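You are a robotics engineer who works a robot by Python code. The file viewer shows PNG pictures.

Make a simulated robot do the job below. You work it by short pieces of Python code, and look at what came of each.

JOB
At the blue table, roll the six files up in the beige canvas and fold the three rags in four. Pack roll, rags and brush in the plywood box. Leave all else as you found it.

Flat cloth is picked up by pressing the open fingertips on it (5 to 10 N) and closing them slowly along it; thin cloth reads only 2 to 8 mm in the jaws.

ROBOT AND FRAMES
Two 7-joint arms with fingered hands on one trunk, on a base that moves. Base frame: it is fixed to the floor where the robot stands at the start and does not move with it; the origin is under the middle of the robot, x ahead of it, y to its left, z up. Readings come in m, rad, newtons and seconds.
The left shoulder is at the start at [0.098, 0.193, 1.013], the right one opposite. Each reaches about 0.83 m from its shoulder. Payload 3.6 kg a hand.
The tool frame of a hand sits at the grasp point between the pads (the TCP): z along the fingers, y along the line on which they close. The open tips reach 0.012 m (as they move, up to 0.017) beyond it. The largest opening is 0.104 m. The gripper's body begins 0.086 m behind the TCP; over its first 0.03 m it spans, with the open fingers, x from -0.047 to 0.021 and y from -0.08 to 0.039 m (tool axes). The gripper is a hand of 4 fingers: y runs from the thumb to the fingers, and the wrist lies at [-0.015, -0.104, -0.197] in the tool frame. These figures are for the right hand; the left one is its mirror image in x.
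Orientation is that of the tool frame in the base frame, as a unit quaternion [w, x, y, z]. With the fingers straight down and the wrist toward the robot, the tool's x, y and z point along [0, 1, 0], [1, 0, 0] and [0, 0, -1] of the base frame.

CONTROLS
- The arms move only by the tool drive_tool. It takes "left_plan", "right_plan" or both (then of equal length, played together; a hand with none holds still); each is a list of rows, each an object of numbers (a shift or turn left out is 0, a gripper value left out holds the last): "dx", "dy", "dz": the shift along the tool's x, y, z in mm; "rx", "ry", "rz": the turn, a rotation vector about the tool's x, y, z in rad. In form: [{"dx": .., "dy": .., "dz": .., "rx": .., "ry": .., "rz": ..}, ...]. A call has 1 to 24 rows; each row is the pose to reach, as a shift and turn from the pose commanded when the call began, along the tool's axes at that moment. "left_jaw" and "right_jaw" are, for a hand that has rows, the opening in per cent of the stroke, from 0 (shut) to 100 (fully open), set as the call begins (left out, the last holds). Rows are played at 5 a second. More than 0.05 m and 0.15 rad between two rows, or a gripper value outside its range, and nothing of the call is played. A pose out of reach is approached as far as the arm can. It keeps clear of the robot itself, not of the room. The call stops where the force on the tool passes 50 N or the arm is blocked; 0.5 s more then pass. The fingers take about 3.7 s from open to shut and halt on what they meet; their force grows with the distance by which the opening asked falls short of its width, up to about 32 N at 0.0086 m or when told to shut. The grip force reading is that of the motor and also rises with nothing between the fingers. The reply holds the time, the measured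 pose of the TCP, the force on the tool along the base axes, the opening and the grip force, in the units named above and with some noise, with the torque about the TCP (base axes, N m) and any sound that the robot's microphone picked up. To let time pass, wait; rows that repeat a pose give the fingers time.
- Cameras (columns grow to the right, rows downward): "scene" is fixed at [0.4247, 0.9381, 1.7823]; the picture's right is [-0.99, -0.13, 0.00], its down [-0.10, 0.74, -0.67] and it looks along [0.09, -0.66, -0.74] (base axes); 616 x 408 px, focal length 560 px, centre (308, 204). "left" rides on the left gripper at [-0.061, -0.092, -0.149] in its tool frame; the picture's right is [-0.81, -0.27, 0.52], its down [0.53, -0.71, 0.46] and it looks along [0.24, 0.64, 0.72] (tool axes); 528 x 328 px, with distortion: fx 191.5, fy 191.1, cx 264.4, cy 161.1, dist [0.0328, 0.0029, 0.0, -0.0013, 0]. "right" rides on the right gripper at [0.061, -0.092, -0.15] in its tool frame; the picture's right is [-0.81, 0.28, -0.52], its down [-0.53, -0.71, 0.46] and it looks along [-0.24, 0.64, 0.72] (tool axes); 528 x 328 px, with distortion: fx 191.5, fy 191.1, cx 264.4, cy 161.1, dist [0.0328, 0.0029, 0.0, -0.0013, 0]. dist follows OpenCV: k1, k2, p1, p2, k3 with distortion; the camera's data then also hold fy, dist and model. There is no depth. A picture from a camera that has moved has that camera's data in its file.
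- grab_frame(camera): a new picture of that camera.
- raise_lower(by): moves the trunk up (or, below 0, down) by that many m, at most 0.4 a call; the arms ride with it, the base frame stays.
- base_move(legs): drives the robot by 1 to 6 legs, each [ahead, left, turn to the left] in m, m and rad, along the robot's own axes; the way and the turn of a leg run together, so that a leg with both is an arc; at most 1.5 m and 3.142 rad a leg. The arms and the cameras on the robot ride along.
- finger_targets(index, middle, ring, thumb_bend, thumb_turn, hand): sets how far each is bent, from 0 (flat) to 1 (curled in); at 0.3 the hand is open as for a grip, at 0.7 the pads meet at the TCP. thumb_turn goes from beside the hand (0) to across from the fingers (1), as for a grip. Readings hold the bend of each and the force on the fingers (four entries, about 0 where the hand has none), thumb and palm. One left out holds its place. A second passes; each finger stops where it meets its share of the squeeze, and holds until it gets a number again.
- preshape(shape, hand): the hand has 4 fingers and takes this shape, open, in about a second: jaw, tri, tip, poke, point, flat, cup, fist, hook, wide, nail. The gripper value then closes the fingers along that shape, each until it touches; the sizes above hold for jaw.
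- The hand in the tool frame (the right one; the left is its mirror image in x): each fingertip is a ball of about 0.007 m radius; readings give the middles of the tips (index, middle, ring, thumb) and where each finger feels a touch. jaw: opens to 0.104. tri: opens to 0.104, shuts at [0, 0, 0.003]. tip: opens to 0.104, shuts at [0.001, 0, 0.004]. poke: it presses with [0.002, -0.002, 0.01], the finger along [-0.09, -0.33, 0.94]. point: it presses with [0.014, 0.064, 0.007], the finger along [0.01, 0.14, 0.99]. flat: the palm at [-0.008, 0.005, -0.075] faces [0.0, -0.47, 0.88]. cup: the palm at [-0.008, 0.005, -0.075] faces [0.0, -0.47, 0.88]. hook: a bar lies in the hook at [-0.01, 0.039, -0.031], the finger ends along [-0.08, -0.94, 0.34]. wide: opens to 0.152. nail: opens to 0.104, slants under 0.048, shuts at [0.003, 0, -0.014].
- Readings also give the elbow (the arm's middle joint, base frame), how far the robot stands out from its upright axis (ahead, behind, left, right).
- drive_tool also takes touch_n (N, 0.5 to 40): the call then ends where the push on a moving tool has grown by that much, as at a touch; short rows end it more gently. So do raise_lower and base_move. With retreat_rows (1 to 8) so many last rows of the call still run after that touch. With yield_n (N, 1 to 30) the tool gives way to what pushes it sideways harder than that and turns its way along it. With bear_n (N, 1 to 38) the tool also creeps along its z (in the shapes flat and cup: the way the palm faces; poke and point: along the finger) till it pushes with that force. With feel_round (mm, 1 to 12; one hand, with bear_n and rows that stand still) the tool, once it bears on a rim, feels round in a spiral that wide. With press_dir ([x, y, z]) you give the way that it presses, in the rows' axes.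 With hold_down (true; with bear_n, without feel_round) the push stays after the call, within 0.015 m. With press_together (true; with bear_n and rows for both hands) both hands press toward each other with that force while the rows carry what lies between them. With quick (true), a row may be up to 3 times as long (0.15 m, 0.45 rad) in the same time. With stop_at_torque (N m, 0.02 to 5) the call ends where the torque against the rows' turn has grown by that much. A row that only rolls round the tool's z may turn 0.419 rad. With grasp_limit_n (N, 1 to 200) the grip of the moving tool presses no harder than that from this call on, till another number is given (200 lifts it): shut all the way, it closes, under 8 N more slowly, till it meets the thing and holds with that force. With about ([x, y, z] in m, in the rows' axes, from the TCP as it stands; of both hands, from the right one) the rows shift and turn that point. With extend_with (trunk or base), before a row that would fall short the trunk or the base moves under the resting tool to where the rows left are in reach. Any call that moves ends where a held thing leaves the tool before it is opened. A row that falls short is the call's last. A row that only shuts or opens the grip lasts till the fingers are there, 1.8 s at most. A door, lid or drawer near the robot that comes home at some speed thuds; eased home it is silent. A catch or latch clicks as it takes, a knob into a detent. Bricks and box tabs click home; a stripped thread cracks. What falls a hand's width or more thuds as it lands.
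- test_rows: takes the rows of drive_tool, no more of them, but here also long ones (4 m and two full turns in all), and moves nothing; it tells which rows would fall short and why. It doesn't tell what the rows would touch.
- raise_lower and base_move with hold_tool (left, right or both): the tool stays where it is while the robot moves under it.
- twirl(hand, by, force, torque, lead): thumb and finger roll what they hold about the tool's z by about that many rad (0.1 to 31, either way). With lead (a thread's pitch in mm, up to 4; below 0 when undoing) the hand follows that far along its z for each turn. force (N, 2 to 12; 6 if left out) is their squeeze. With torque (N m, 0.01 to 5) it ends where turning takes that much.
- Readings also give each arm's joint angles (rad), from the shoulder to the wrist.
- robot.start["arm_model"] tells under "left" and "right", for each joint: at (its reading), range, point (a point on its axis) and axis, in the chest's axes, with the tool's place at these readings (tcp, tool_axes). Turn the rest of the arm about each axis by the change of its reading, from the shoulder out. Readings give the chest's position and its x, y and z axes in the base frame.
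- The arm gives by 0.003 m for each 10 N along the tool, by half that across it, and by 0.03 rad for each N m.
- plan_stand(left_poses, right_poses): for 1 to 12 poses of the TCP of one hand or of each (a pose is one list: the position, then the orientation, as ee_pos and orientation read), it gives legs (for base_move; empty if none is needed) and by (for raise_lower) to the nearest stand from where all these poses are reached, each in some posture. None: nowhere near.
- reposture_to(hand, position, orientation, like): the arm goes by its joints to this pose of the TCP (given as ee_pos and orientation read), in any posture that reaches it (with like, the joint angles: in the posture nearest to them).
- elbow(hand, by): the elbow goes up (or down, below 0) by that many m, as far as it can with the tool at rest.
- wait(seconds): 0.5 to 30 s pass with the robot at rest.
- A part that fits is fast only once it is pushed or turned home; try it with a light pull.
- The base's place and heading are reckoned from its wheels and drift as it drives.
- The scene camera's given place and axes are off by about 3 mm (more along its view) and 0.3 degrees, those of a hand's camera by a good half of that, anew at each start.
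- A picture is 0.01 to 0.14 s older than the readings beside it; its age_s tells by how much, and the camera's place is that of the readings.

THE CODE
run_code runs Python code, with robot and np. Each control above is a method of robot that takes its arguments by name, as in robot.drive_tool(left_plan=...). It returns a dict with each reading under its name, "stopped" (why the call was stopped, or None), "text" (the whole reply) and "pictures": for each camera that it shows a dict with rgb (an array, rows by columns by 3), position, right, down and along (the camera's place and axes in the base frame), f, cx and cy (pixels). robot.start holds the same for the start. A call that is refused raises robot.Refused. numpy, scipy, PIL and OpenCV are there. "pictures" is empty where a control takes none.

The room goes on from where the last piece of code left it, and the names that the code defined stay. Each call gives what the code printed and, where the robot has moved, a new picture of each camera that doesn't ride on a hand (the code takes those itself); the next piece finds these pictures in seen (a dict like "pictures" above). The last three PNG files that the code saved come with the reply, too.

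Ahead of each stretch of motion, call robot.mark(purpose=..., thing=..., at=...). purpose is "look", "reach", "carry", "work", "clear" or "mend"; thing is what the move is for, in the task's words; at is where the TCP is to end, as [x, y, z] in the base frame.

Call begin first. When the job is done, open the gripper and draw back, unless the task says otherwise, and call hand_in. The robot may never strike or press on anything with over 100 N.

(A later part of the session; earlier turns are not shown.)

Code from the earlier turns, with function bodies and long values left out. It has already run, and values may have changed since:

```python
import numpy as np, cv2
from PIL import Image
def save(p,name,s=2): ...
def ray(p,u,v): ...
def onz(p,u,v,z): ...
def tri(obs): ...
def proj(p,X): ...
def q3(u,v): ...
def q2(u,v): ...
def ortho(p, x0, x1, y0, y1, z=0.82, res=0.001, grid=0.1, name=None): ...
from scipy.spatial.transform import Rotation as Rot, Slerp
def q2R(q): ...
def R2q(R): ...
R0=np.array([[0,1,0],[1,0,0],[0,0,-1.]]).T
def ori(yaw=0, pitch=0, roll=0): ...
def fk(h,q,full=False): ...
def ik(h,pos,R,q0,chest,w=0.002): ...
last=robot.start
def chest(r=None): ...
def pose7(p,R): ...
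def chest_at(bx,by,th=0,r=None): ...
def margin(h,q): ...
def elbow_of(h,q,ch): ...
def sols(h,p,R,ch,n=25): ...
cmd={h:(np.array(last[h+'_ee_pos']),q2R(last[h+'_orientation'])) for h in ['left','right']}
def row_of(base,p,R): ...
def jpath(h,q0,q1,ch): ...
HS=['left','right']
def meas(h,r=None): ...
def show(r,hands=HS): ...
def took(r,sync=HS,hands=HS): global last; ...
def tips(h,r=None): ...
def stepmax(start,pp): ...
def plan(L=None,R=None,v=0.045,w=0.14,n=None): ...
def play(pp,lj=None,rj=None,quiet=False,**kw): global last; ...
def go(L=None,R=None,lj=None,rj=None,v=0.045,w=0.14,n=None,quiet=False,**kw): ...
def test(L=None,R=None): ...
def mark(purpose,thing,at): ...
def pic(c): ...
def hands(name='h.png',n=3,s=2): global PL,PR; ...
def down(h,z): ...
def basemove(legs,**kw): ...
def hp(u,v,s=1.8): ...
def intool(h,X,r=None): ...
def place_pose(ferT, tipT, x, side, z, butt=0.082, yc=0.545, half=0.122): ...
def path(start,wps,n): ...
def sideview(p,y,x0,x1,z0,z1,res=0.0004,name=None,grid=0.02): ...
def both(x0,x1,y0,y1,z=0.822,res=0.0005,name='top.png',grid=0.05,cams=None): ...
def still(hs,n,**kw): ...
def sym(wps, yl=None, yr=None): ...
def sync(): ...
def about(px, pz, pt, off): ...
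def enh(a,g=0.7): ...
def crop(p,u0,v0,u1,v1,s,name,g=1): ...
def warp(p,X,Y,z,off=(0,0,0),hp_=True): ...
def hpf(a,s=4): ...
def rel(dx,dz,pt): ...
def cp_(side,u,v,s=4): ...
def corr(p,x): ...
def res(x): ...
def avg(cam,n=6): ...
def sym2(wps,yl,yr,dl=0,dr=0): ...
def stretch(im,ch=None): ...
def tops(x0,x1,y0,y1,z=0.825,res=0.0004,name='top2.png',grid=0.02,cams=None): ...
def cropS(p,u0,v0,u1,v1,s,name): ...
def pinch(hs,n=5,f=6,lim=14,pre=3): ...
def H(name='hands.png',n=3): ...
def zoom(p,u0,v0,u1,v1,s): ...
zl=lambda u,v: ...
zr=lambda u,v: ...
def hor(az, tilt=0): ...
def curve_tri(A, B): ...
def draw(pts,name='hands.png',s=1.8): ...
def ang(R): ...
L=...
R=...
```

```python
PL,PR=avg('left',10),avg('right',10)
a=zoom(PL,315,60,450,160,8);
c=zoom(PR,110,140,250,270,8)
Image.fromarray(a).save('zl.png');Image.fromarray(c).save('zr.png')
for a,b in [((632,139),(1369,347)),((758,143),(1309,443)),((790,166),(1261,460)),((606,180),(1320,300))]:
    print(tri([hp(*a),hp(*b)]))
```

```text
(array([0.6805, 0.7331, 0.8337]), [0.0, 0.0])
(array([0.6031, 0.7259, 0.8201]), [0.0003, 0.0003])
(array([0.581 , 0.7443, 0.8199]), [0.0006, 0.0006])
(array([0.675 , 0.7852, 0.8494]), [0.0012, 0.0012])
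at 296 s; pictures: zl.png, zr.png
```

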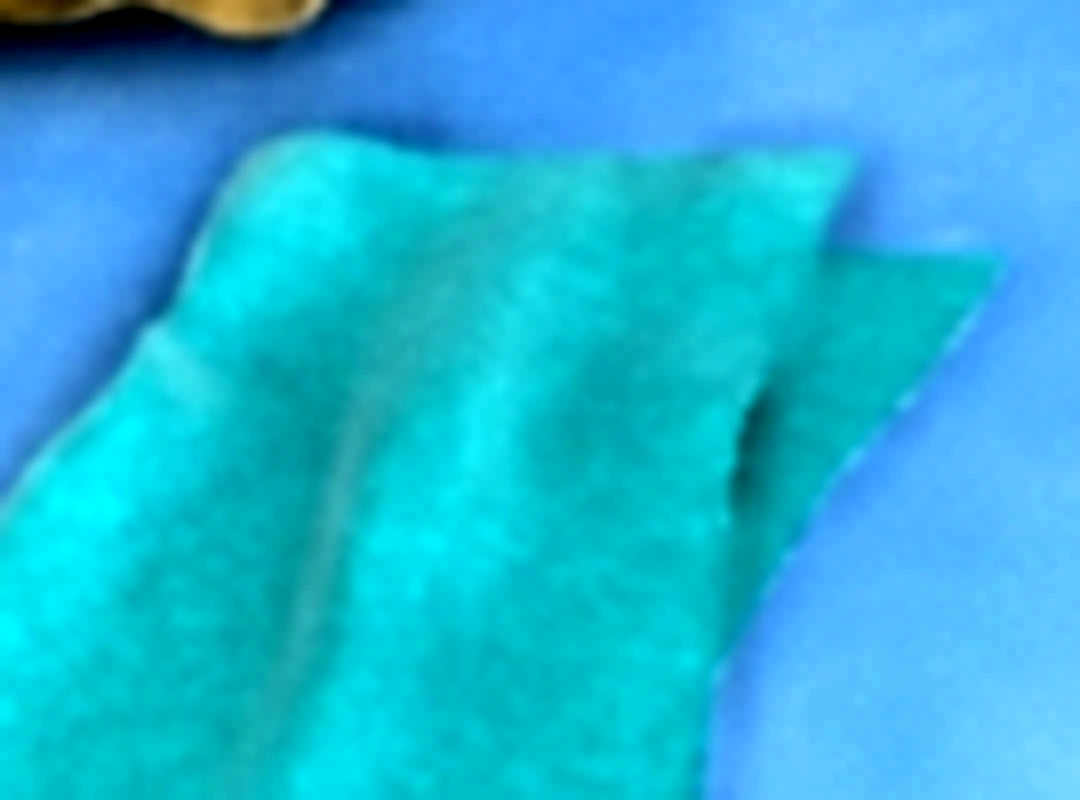

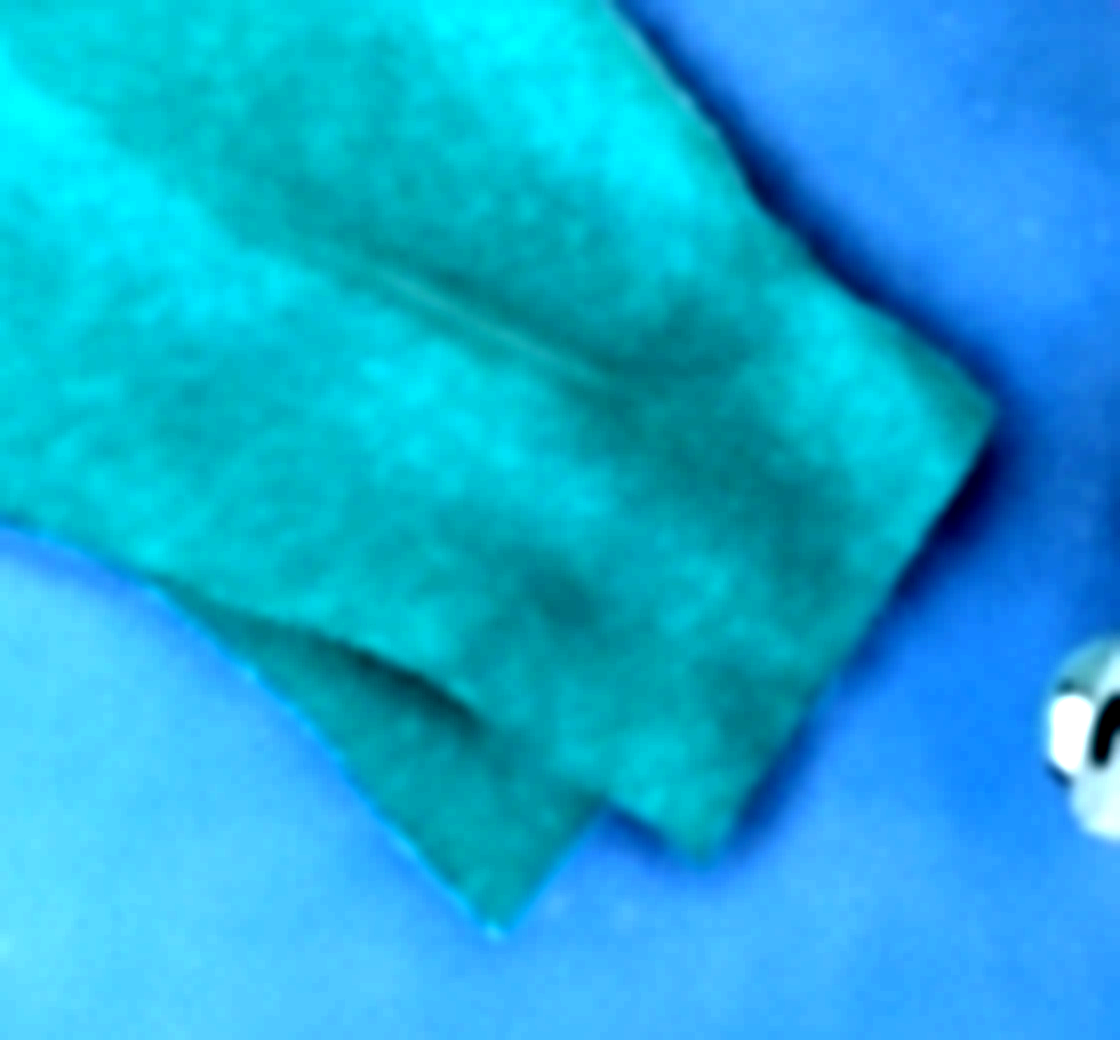

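```python
R90=ori(-90,0)
pc=np.array([0.643,0.8625,0.837])
L=[(pc+[0,0,0.03],R90),(pc,R90)]
Rr=[((0.60,0.66,0.93),ori(15,0))]
test(L=L,R=Rr)
mark('reach','teal rag',pc)
r=go(L=L,R=Rr,lj=50,v=0.035)
r=still(['left'],4,bear_n=8)
print(last['left_fingertips'])
H()
```

```text
every row is in reach
t 298.6 stopped: None
  left [0.6425 0.8631 0.8371] ypr [-89.9   0.2  -0.1] F [0.7, -0.3, 0.0] w 0.0503 gf 0.1 ff [0.0, 0.0, 0.0, 0.0, 0.0, 0.1] q [ 1.69  0.24 -1.05  0.97  1.56 -1.3  -1.02]
  right [0.6006 0.6603 0.9298] ypr [14.8 -0.  -0.2] F [0.0, -0.2, -0.3] w 0.0396 gf 0.1 ff [0.0, 0.0, 0.1, 0.0, 0.0, 0.0] q [ 1.63  0.98 -1.    1.92  1.03 -1.28  0.59]
   left joints allow a turn about the tool's z of: [0.349, -3.142] | right joints allow a turn about the tool's z of: [2.793, -2.967]
t 299.8 stopped: None
  left [0.6428 0.8623 0.8325] ypr [-89.8   0.3  -0. ] F [-0.9, 1.0, 9.5] w 0.0514 gf 0.0 ff [0.0, 0.0, 0.1, 0.0, 0.1, 0.0] q [ 1.69  0.23 -1.05  0.96  1.55 -1.29 -1.03]
   left joints allow a turn about the tool's z of: [0.349, -2.967]
[[-0.0055, 0.0325, 0.0042], [0.0117, 0.033, 0.0042], [0.0273, 0.0336, 0.0007], [0.0001, -0.0345, 0.0029]]
at 300 s; pictures: scene, hands.png
```

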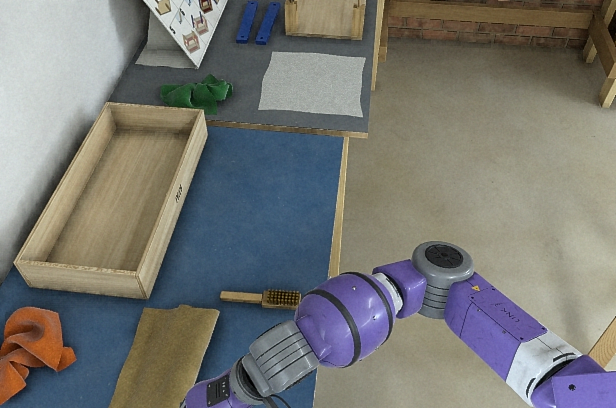

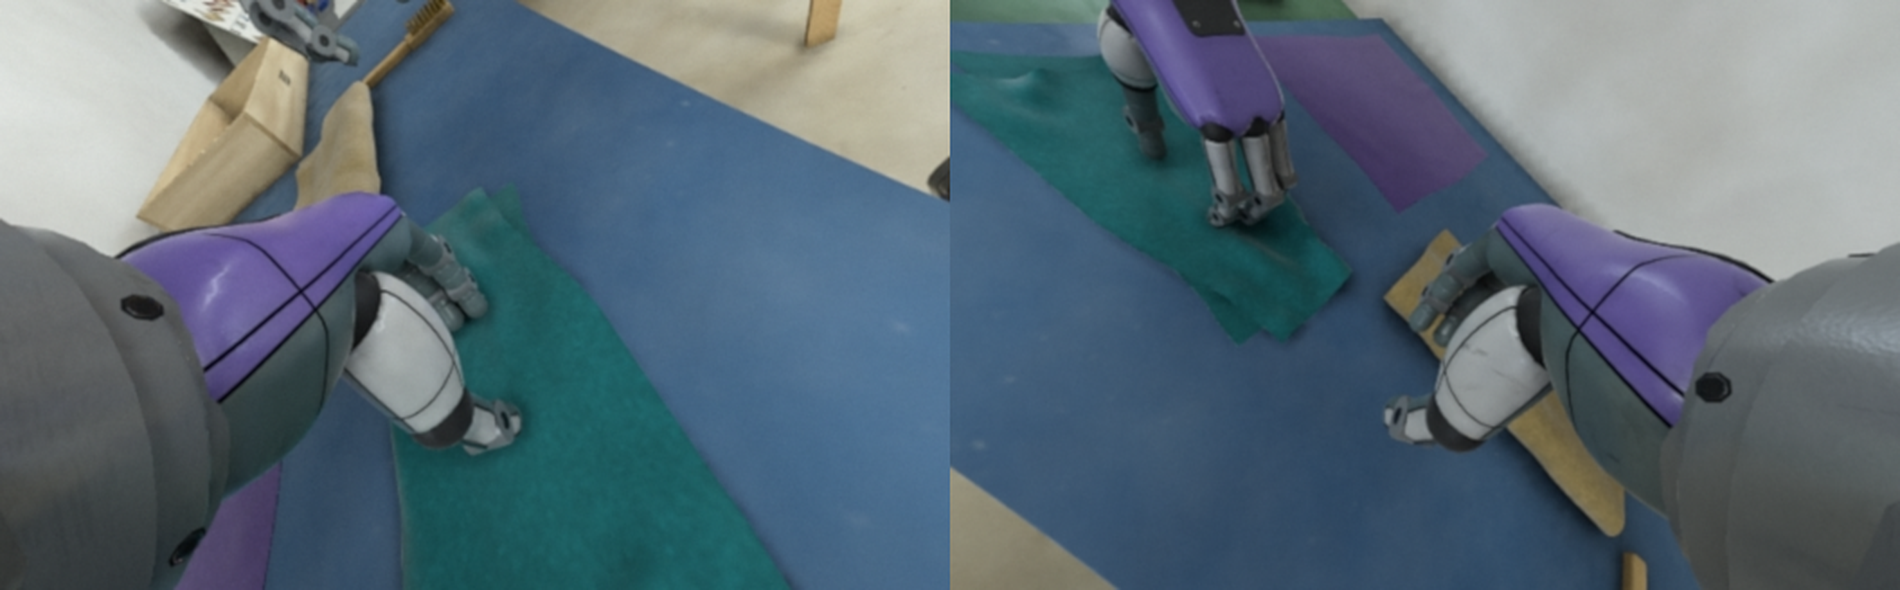

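```python
print(last['left_wrist_torque'],last['left_ft_force'])
mark('work','teal rag',pc)
for k in range(3):
    r=still(['left'],9,bear_n=8,grasp_limit_n=28,lj=0)
    if not r['stopped']: break
print(last['left_fingertips'],last['left_wrist_torque'])
H()
```

```text
[-0.09, 0.03, -0.01] [-0.9, 1.0, 9.5]
t 304.1 stopped: None
  left [0.6431 0.8622 0.8334] ypr [-89.8   0.5   0.1] F [1.9, 0.0, 7.1] w 0.0 gf 27.9 ff [0.0, 0.1, 0.0, 0.0, 0.0, 0.0] q [ 1.69  0.23 -1.05  0.96  1.55 -1.29 -1.03]
   left joints allow a turn about the tool's z of: [0.349, -2.967]
[[-0.0077, 0.0021, 0.0034], [0.0086, 0.003, 0.0051], [0.0264, -0.0002, -0.0002], [0.0013, -0.0099, 0.0033]] [-0.01, 0.08, -0.05]
at 304 s; pictures: scene, hands.png
```

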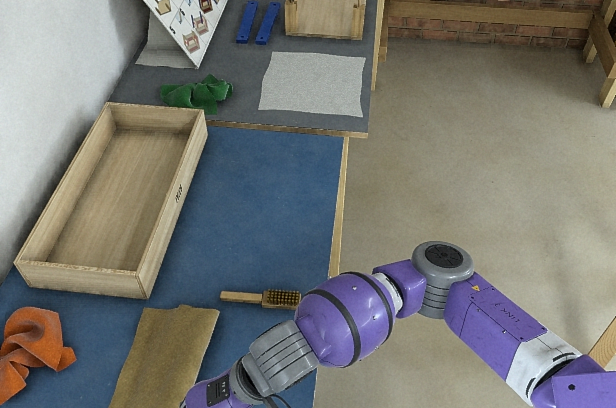

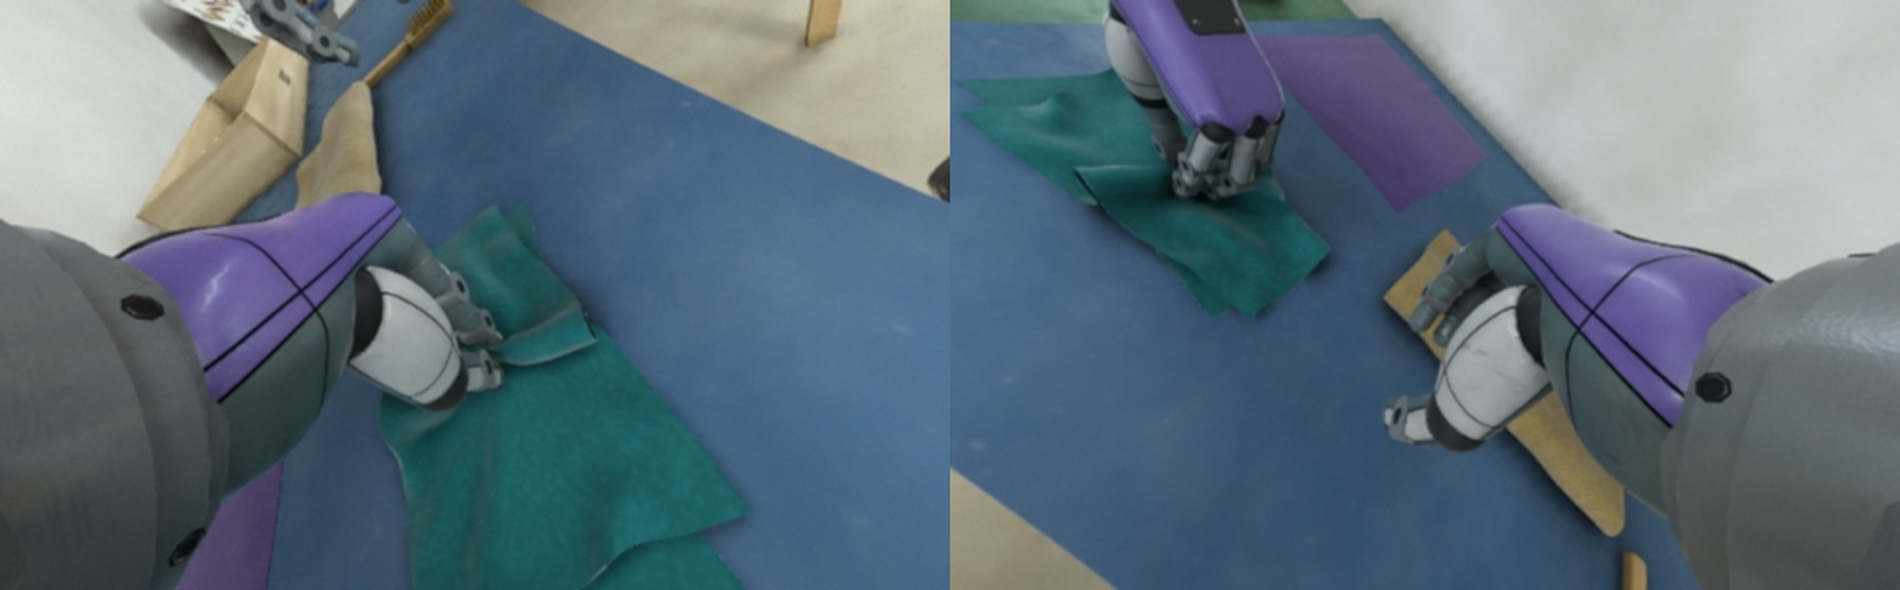

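```python
mark('work','teal rag',[0.635,0.85,0.965])
r=go(L=[((0.643,0.8622,0.87),R90),((0.635,0.85,0.965),R90)],v=0.022)
cmd['left']=meas('left');H()
```

```text
t 306.3 stopped: None
  left [0.6348 0.8503 0.9614] ypr [-90.3  -0.3  -0.1] F [0.3, -0.1, 0.2] w 0.0 gf 28.0 ff [0.1, 0.1, 0.1, 0.0, 0.0, 0.0] q [ 1.88  0.24 -1.01  1.07  1.6  -1.46 -0.82]
   left joints allow a turn about the tool's z of: [0.524, -3.142]
at 307 s; pictures: scene, hands.png
```

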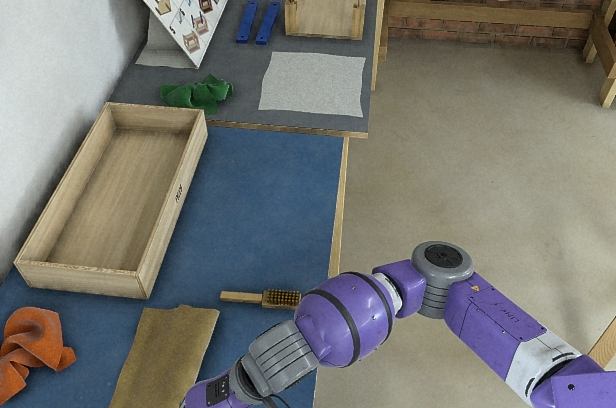

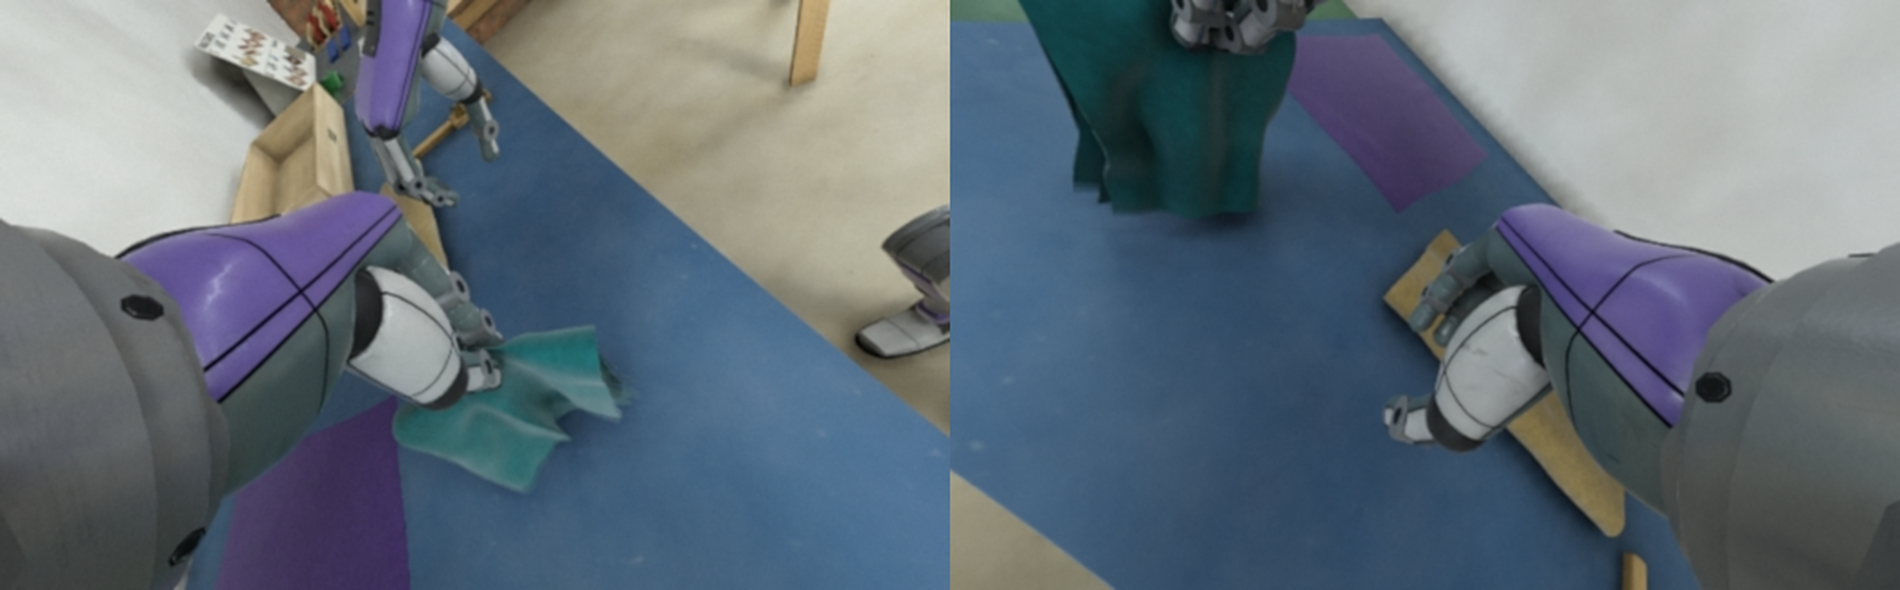

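```python
for q in [(527,492),(568,438),(620,418),(633,400),(400,432),(470,465),(595,327)]:
    print(q,[onz(*hp(*q),z).round(3) for z in (0.84,0.87,0.95)])
for q in [(1075,185),(1100,200),(1115,212),(1190,218),(1255,208)]: print(q,[onz(*hp(*q),z).round(3) for z in (0.835,0.85)])
PL,PR=avg('left',6),avg('right',6)
a=zoom(PL,200,160,370,290,6);c=zoom(PR,20,0,210,130,6)
Image.fromarray(np.hstack([a,c])[:,:1990]).save('zl.png')
```

```text
(527, 492) [array([0.685, 0.895, 0.84 ]), array([0.673, 0.901, 0.87 ]), array([0.64 , 0.915, 0.95 ])]
(568, 438) [array([0.64 , 0.876, 0.84 ]), array([0.633, 0.883, 0.87 ]), array([0.614, 0.903, 0.95 ])]
(620, 418) [array([0.601, 0.879, 0.84 ]), array([0.598, 0.886, 0.87 ]), array([0.59 , 0.905, 0.95 ])]
(633, 400) [array([0.586, 0.872, 0.84 ]), array([0.585, 0.88 , 0.87 ]), array([0.582, 0.901, 0.95 ])]
(400, 432) [array([0.79 , 0.804, 0.84 ]), array([0.766, 0.819, 0.87 ]), array([0.702, 0.86 , 0.95 ])]
(470, 465) [array([0.725, 0.861, 0.84 ]), array([0.708, 0.87 , 0.87 ]), array([0.664, 0.894, 0.95 ])]
(595, 327) [array([0.581, 0.811, 0.84 ]), array([0.58 , 0.825, 0.87 ]), array([0.579, 0.864, 0.95 ])]
(1075, 185) [array([0.584, 0.88 , 0.835]), array([0.578, 0.869, 0.85 ])]
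(1100, 200) [array([0.587, 0.866, 0.835]), array([0.581, 0.855, 0.85 ])]
(1115, 212) [array([0.587, 0.855, 0.835]), array([0.582, 0.845, 0.85 ])]
(1190, 218) [array([0.618, 0.833, 0.835]), array([0.611, 0.824, 0.85 ])]
(1255, 208) [array([0.662, 0.82 , 0.835]), array([0.652, 0.812, 0.85 ])]
at 308 s; pictures: zl.png
```

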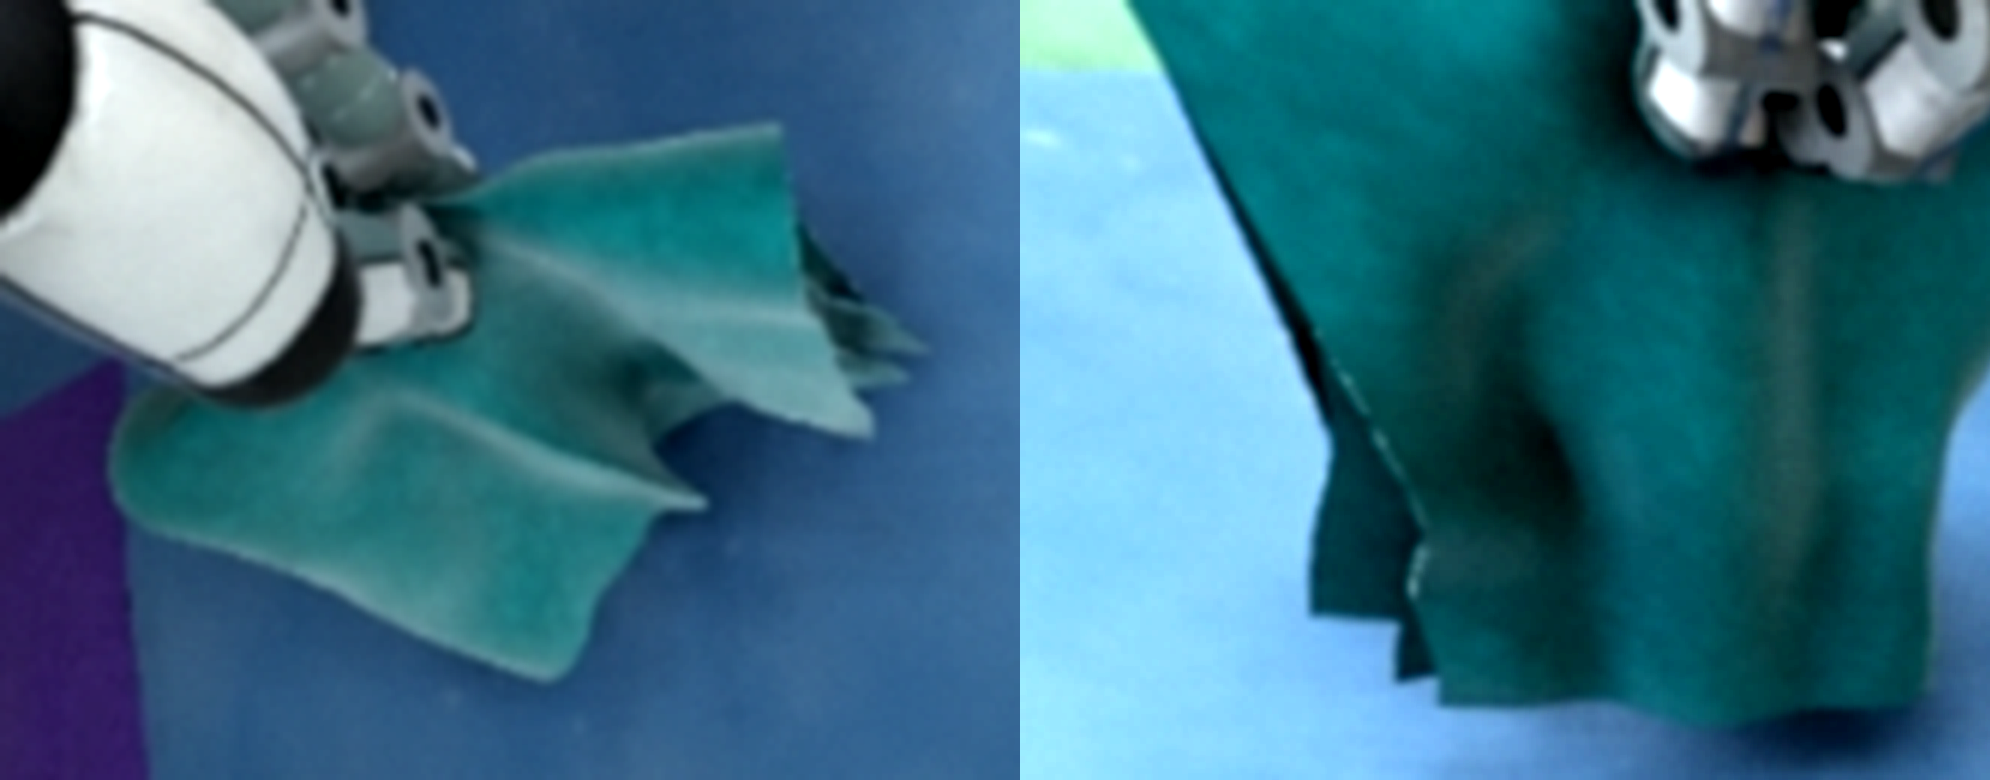

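```python
x=0.62
mark('work','teal rag',[x,0.965,0.837])
L=[((0.625,0.79,0.958),R90),((x,0.80,0.945),R90),((x,0.85,0.92),R90),((x,0.90,0.888),R90),((x,0.95,0.848),R90),((x,0.965,0.838),R90)]
r=go(L=L,v=0.022)
H()
```

```text
t 310.9 stopped: None
  left [0.62   0.9651 0.8379] ypr [-89.8   0.2  -0.1] F [0.2, -0.8, 1.7] w 0.0 gf 28.1 ff [0.0, 0.0, 0.0, 0.0, 0.0, 0.0] q [ 1.6   0.51 -0.97  1.2   1.6  -1.37 -1.06]
   left joints allow a turn about the tool's z of: [0.873, -3.84]
at 311 s; pictures: scene, hands.png
```

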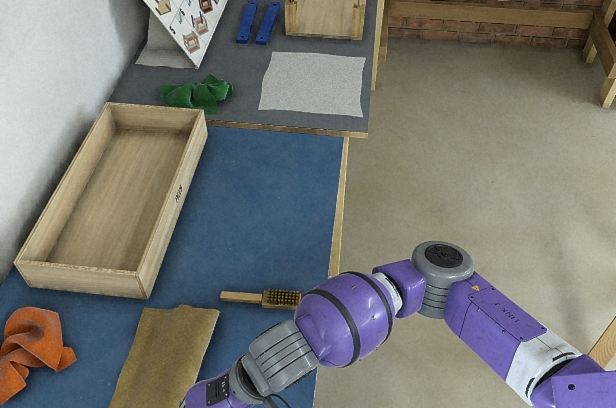

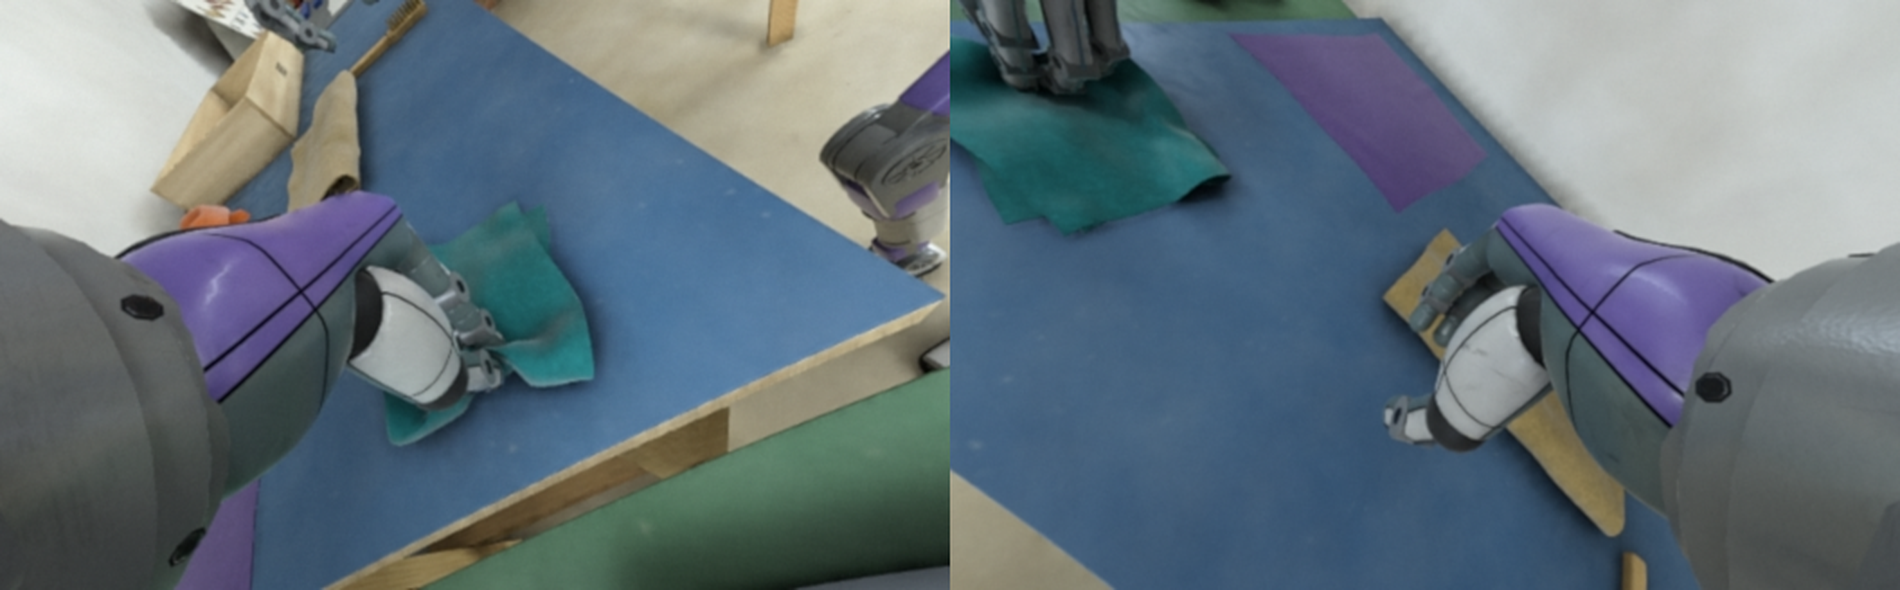

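```python
mark('clear','teal rag',[0.64,0.97,0.93])
r=go(L=[((x,0.983,0.839),R90)],n=6,lj=40,quiet=True)
r=go(L=[((x,0.983,0.87),R90),((0.64,0.975,0.93),ori(-30,0))],lj=45)
H();tops(0.52,0.76,0.78,1.04,0.826,0.0004)
```

```text
t 315.0 stopped: None
  left [0.6402 0.975  0.9296] ypr [-29.7  -0.1  -0.4] F [0.6, -0.2, 0.7] w 0.0455 gf 0.0 ff [0.0, 0.0, 0.0, 0.0, 0.1, 0.0] q [ 1.69  0.67 -1.    1.69  1.05 -1.28  0.36]
   left joints allow a turn about the tool's z of: [1.745, -2.618]
at 315 s; pictures: scene, hands.png, top2.png
```

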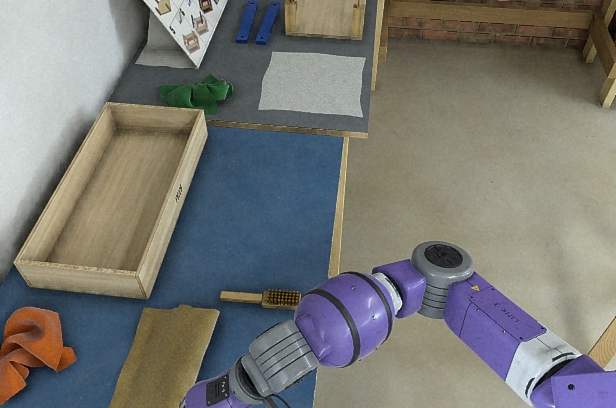

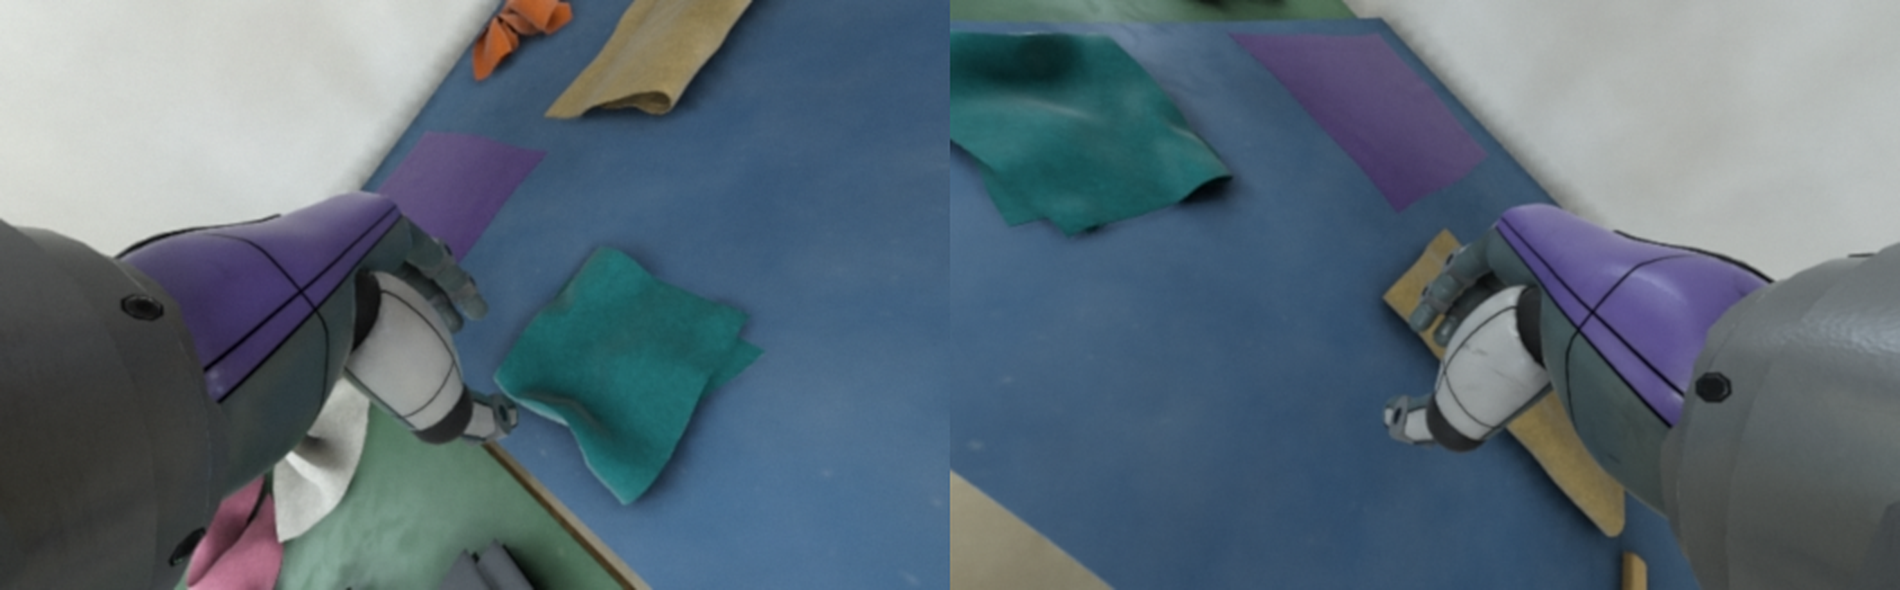

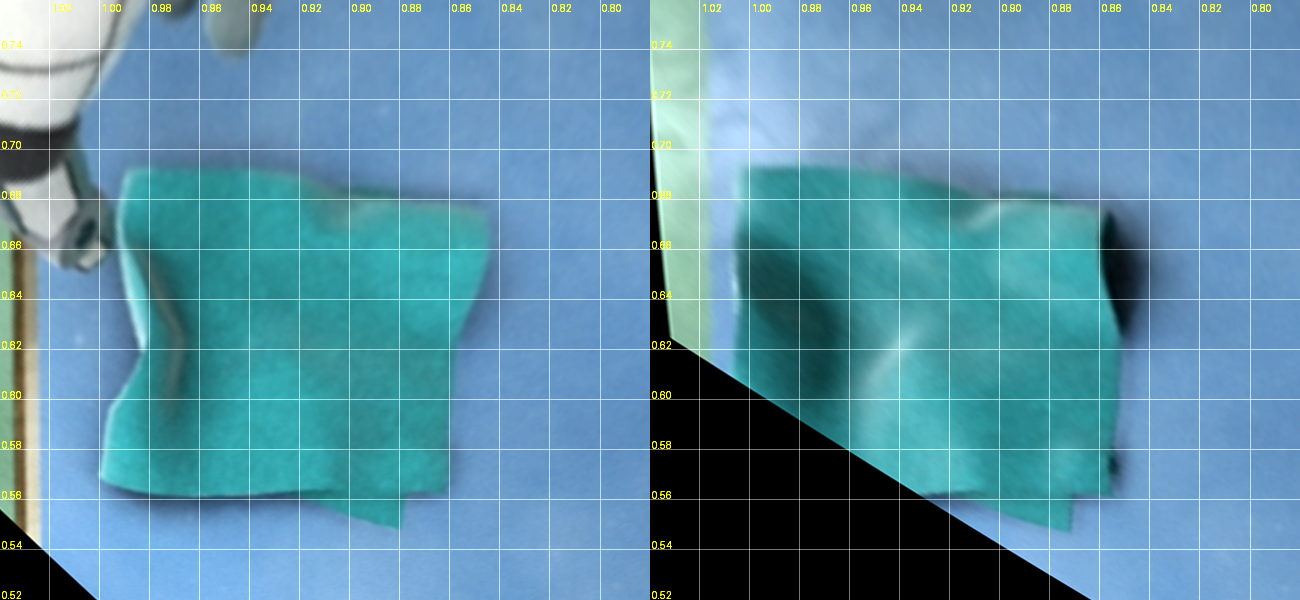

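```python
PL,PR=avg('left',10),avg('right',12)
c=zoom(PR,0,60,170,145,10);c=(255*(c/255.)**0.7).astype(np.uint8);Image.fromarray(c).save('zr.png')
tops(0.76,1.12,0.68,1.04,0.8215,0.0006)
print(last['stands out'],last['robot x, y, heading'],last['chest position'])
```

```text
[0.67, 0.27, 0.44, 0.52] [0.0367, 0.8686, -0.002] [0.099, 0.8699, 1.1448]
at 315 s; pictures: zr.png, top2.png
```

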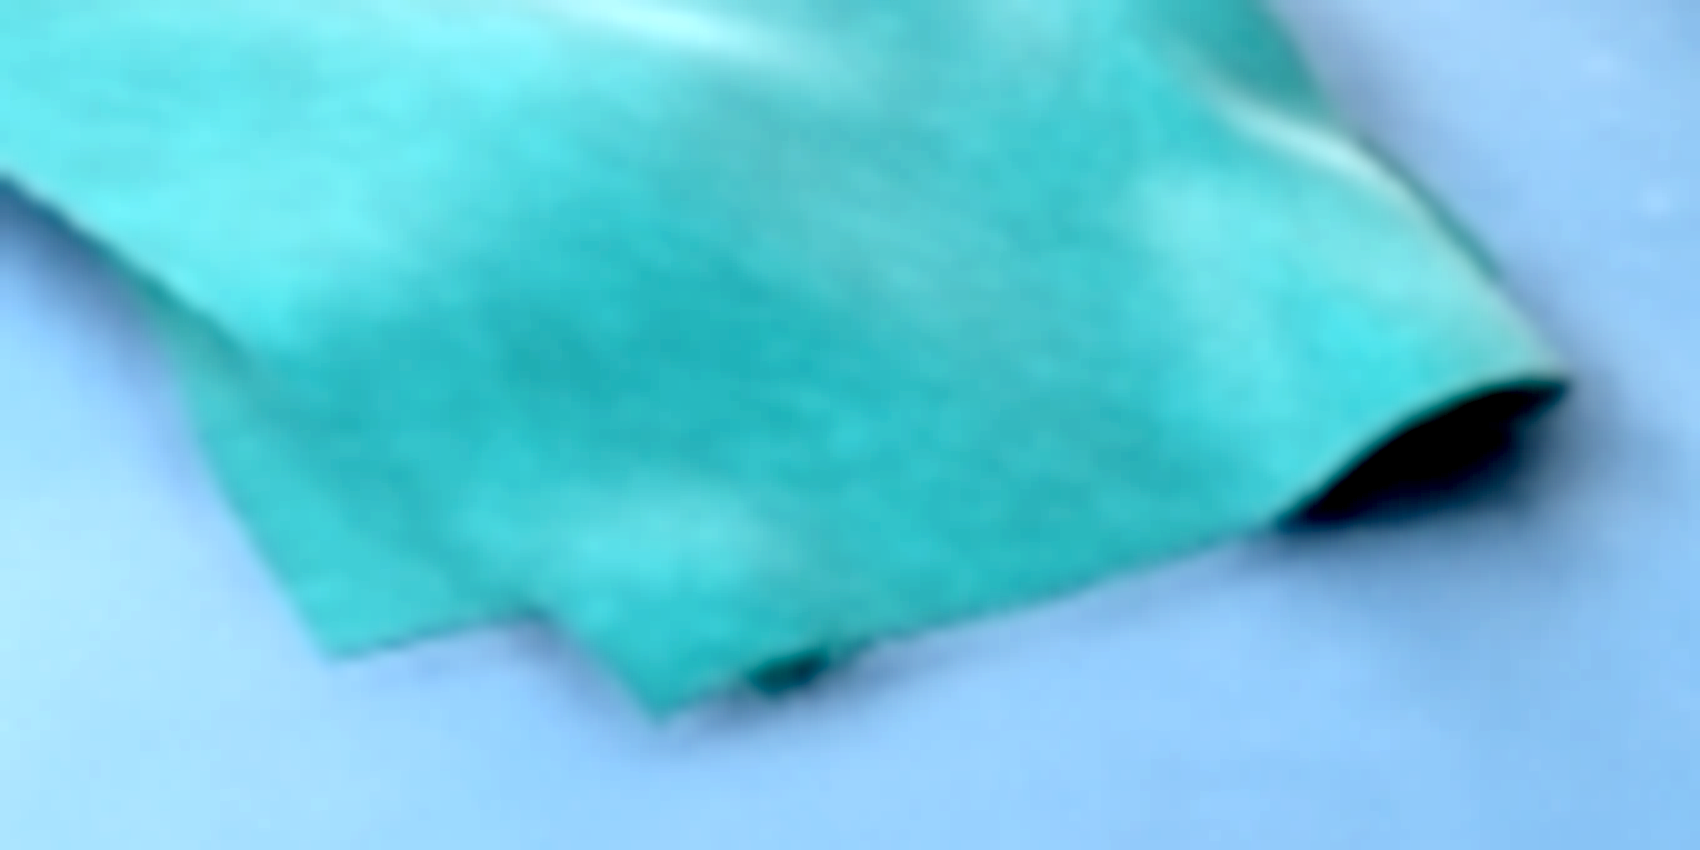

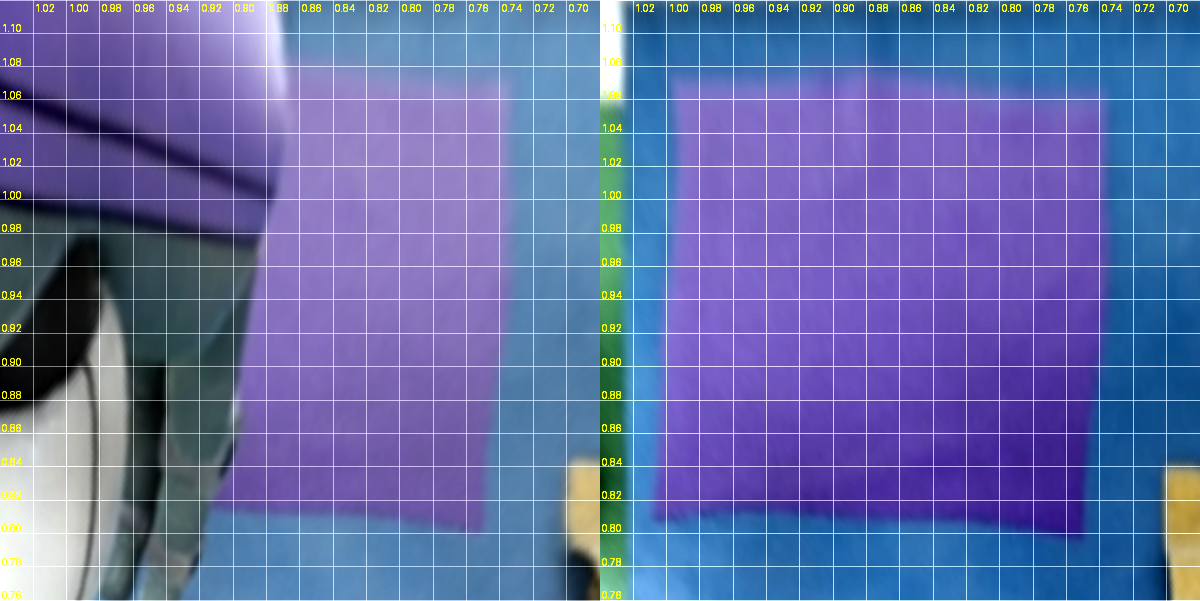

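```python
def repose(P,h,p,R):
    p0,R0_=meas(h);T=R@R0_.T;Q=dict(P)
    Q['position']=np.array(p)+T@(np.array(P['position'])-p0)
    for k in ('right','down','along'): Q[k]=T@np.array(P[k])
    return Q
A=repose(PL,'left',(0.62,0.9651,0.8379),R90);B=repose(PL,'left',(0.6348,0.8503,0.9614),R90)
f=lambda u,v:((u+.5)/1.8-.5,(v+.5)/1.8-.5)
print('knee',tri([(A,*f(820,152)),(B,*f(883,245))]))
print('toe',onz(B,*f(855,342),0.03))
print(robot.start['stands out'],robot.start['left_ee_pos'],robot.start['chest position'])
print(robot.plan_stand(left_poses=[pose7(np.array([0.94,0.958,0.833]),ori(0,0))],right_poses=[pose7(np.array([0.935,0.785,0.833]),ori(0,0))]))
for bx in (0.20,0.23,0.26):
    for p,R_ in (((0.94,0.958,0.833),ori(0,0)),((0.90,0.958,0.97),ori(0,0)),((0.86,0.873,0.833),R90),((0.86,0.80,0.96),R90)):
        q,e=ik('left',p,R_,np.array([1.6,0.4,-1,1.3,0.6,-1.3,0.8]),chest_at(bx,0.869));print(bx,p,q.round(2),round(e,4))
```

```text
knee (array([0.1816, 0.7219, 0.447 ]), [0.003, 0.003])
toe [0.1437 0.7438 0.03  ]
[0.5, 0.29, 0.58, 0.35] [0.3732, 0.4686, 1.0267] [0.0824, -0.0, 1.0247]
{'stopped': None, 'text': 'legs: [[0.3, -0.15, 0.0]]\nby: -0.1', 'legs': [[0.3, -0.15, 0.0]], 'by': -0.1, 'pictures': {}}
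0.2 (0.94, 0.958, 0.833) [ 1.71  0.18 -1.02  0.83  0.62 -1.08  0.6 ] 0.0
0.2 (0.9, 0.958, 0.97) [ 1.84  0.31 -0.95  1.22  0.7  -1.46  0.68] 0.0
0.2 (0.86, 0.873, 0.833) [ 1.84 -0.09 -0.58  0.21  1.18 -1.37 -1.46] 0.0052
0.2 (0.86, 0.8, 0.96) [ 2.06 -0.21 -0.58  0.21  1.18 -1.45 -1.24] 0.0092
0.23 (0.94, 0.958, 0.833) [ 1.64  0.28 -1.03  1.09  0.59 -1.18  0.7 ] 0.0
0.23 (0.9, 0.958, 0.97) [ 1.79  0.38 -0.95  1.41  0.7  -1.54  0.76] 0.0
0.23 (0.86, 0.873, 0.833) [ 1.66  0.08 -0.72  0.73  1.27 -1.44 -1.19] 0.0001
0.23 (0.86, 0.8, 0.96) [ 1.9  -0.08 -0.69  0.65  1.25 -1.54 -1.01] 0.0002
0.26 (0.94, 0.958, 0.833) [ 1.59  0.36 -1.03  1.29  0.57 -1.26  0.79] 0.0
0.26 (0.9, 0.958, 0.97) [ 1.76  0.43 -0.95  1.57  0.71 -1.6   0.83] 0.0
0.26 (0.86, 0.873, 0.833) [ 1.57  0.19 -0.78  1.02  1.31 -1.44 -1.03] 0.0001
0.26 (0.86, 0.8, 0.96) [ 1.8   0.02 -0.75  0.96  1.3  -1.56 -0.83] 0.0001
at 315 s; pictures: scene
```

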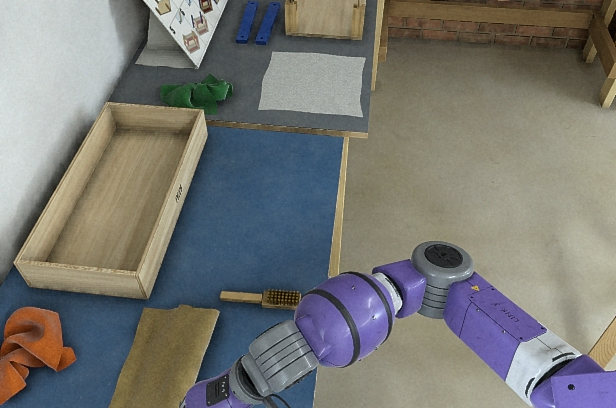

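```python
mark('reach','purple rag',[0.939,0.958,0.87])
r=basemove([[0.22,0,0]])
print(last['robot x, y, heading'])
r=go(L=[((0.935,0.96,0.875),ori(0,-0.5))],R=[((0.93,0.785,0.875),ori(0,-0.5))],lj=45,rj=45)
H();tops(0.76,1.12,0.68,1.04,0.8215,0.0006)
```

```text
t 320.9 stopped: stopped in leg 1: the robot was blocked (the scanner: something stands in the base's way); the commanded pose is now the measured one
  left [0.8503 0.9745 0.9293] ypr [-29.7  -0.1  -0.4] F [0.1, -0.2, 0.6] w 0.0455 gf 0.1 ff [0.1, 0.0, 0.1, 0.0, 0.0, 0.1] q [ 1.69  0.67 -1.    1.69  1.05 -1.28  0.36]
  right [0.8111 0.6594 0.9297] ypr [14.8 -0.  -0.2] F [0.1, -0.2, -0.1] w 0.0396 gf 0.1 ff [0.0, 0.1, 0.1, 0.0, 0.0, 0.0] q [ 1.63  0.99 -1.    1.92  1.03 -1.28  0.59]
   stops so far: 1 | stopped in leg 1: the robot was blocked (the scanner: something stands in the base's way); the commanded pose is now the measured one
[0.2496, 0.869, 0.002]
t 322.8 stopped: None
  left [0.9347 0.9603 0.8752] ypr [ 0.  -0.5  0.2] F [0.2, 0.2, 0.6] w 0.0455 gf 0.1 ff [0.1, 0.0, 0.1, 0.0, 0.0, 0.0] q [ 1.7   0.38 -1.08  1.28  0.67 -1.3   0.78]
  right [0.9295 0.785  0.8749] ypr [ 0.2 -0.8 -0.2] F [-0.2, -0.2, -0.1] w 0.0466 gf 0.1 ff [0.0, 0.1, 0.0, 0.0, 0.1, 0.0] q [ 1.73  0.38 -1.14  1.3   0.7  -1.3   0.82]
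   left joints allow a turn about the tool's z of: [1.222, -1.047] | right joints allow a turn about the tool's z of: [1.222, -1.222] | stops so far: 1
at 323 s; pictures: scene, hands.png, top2.png
```

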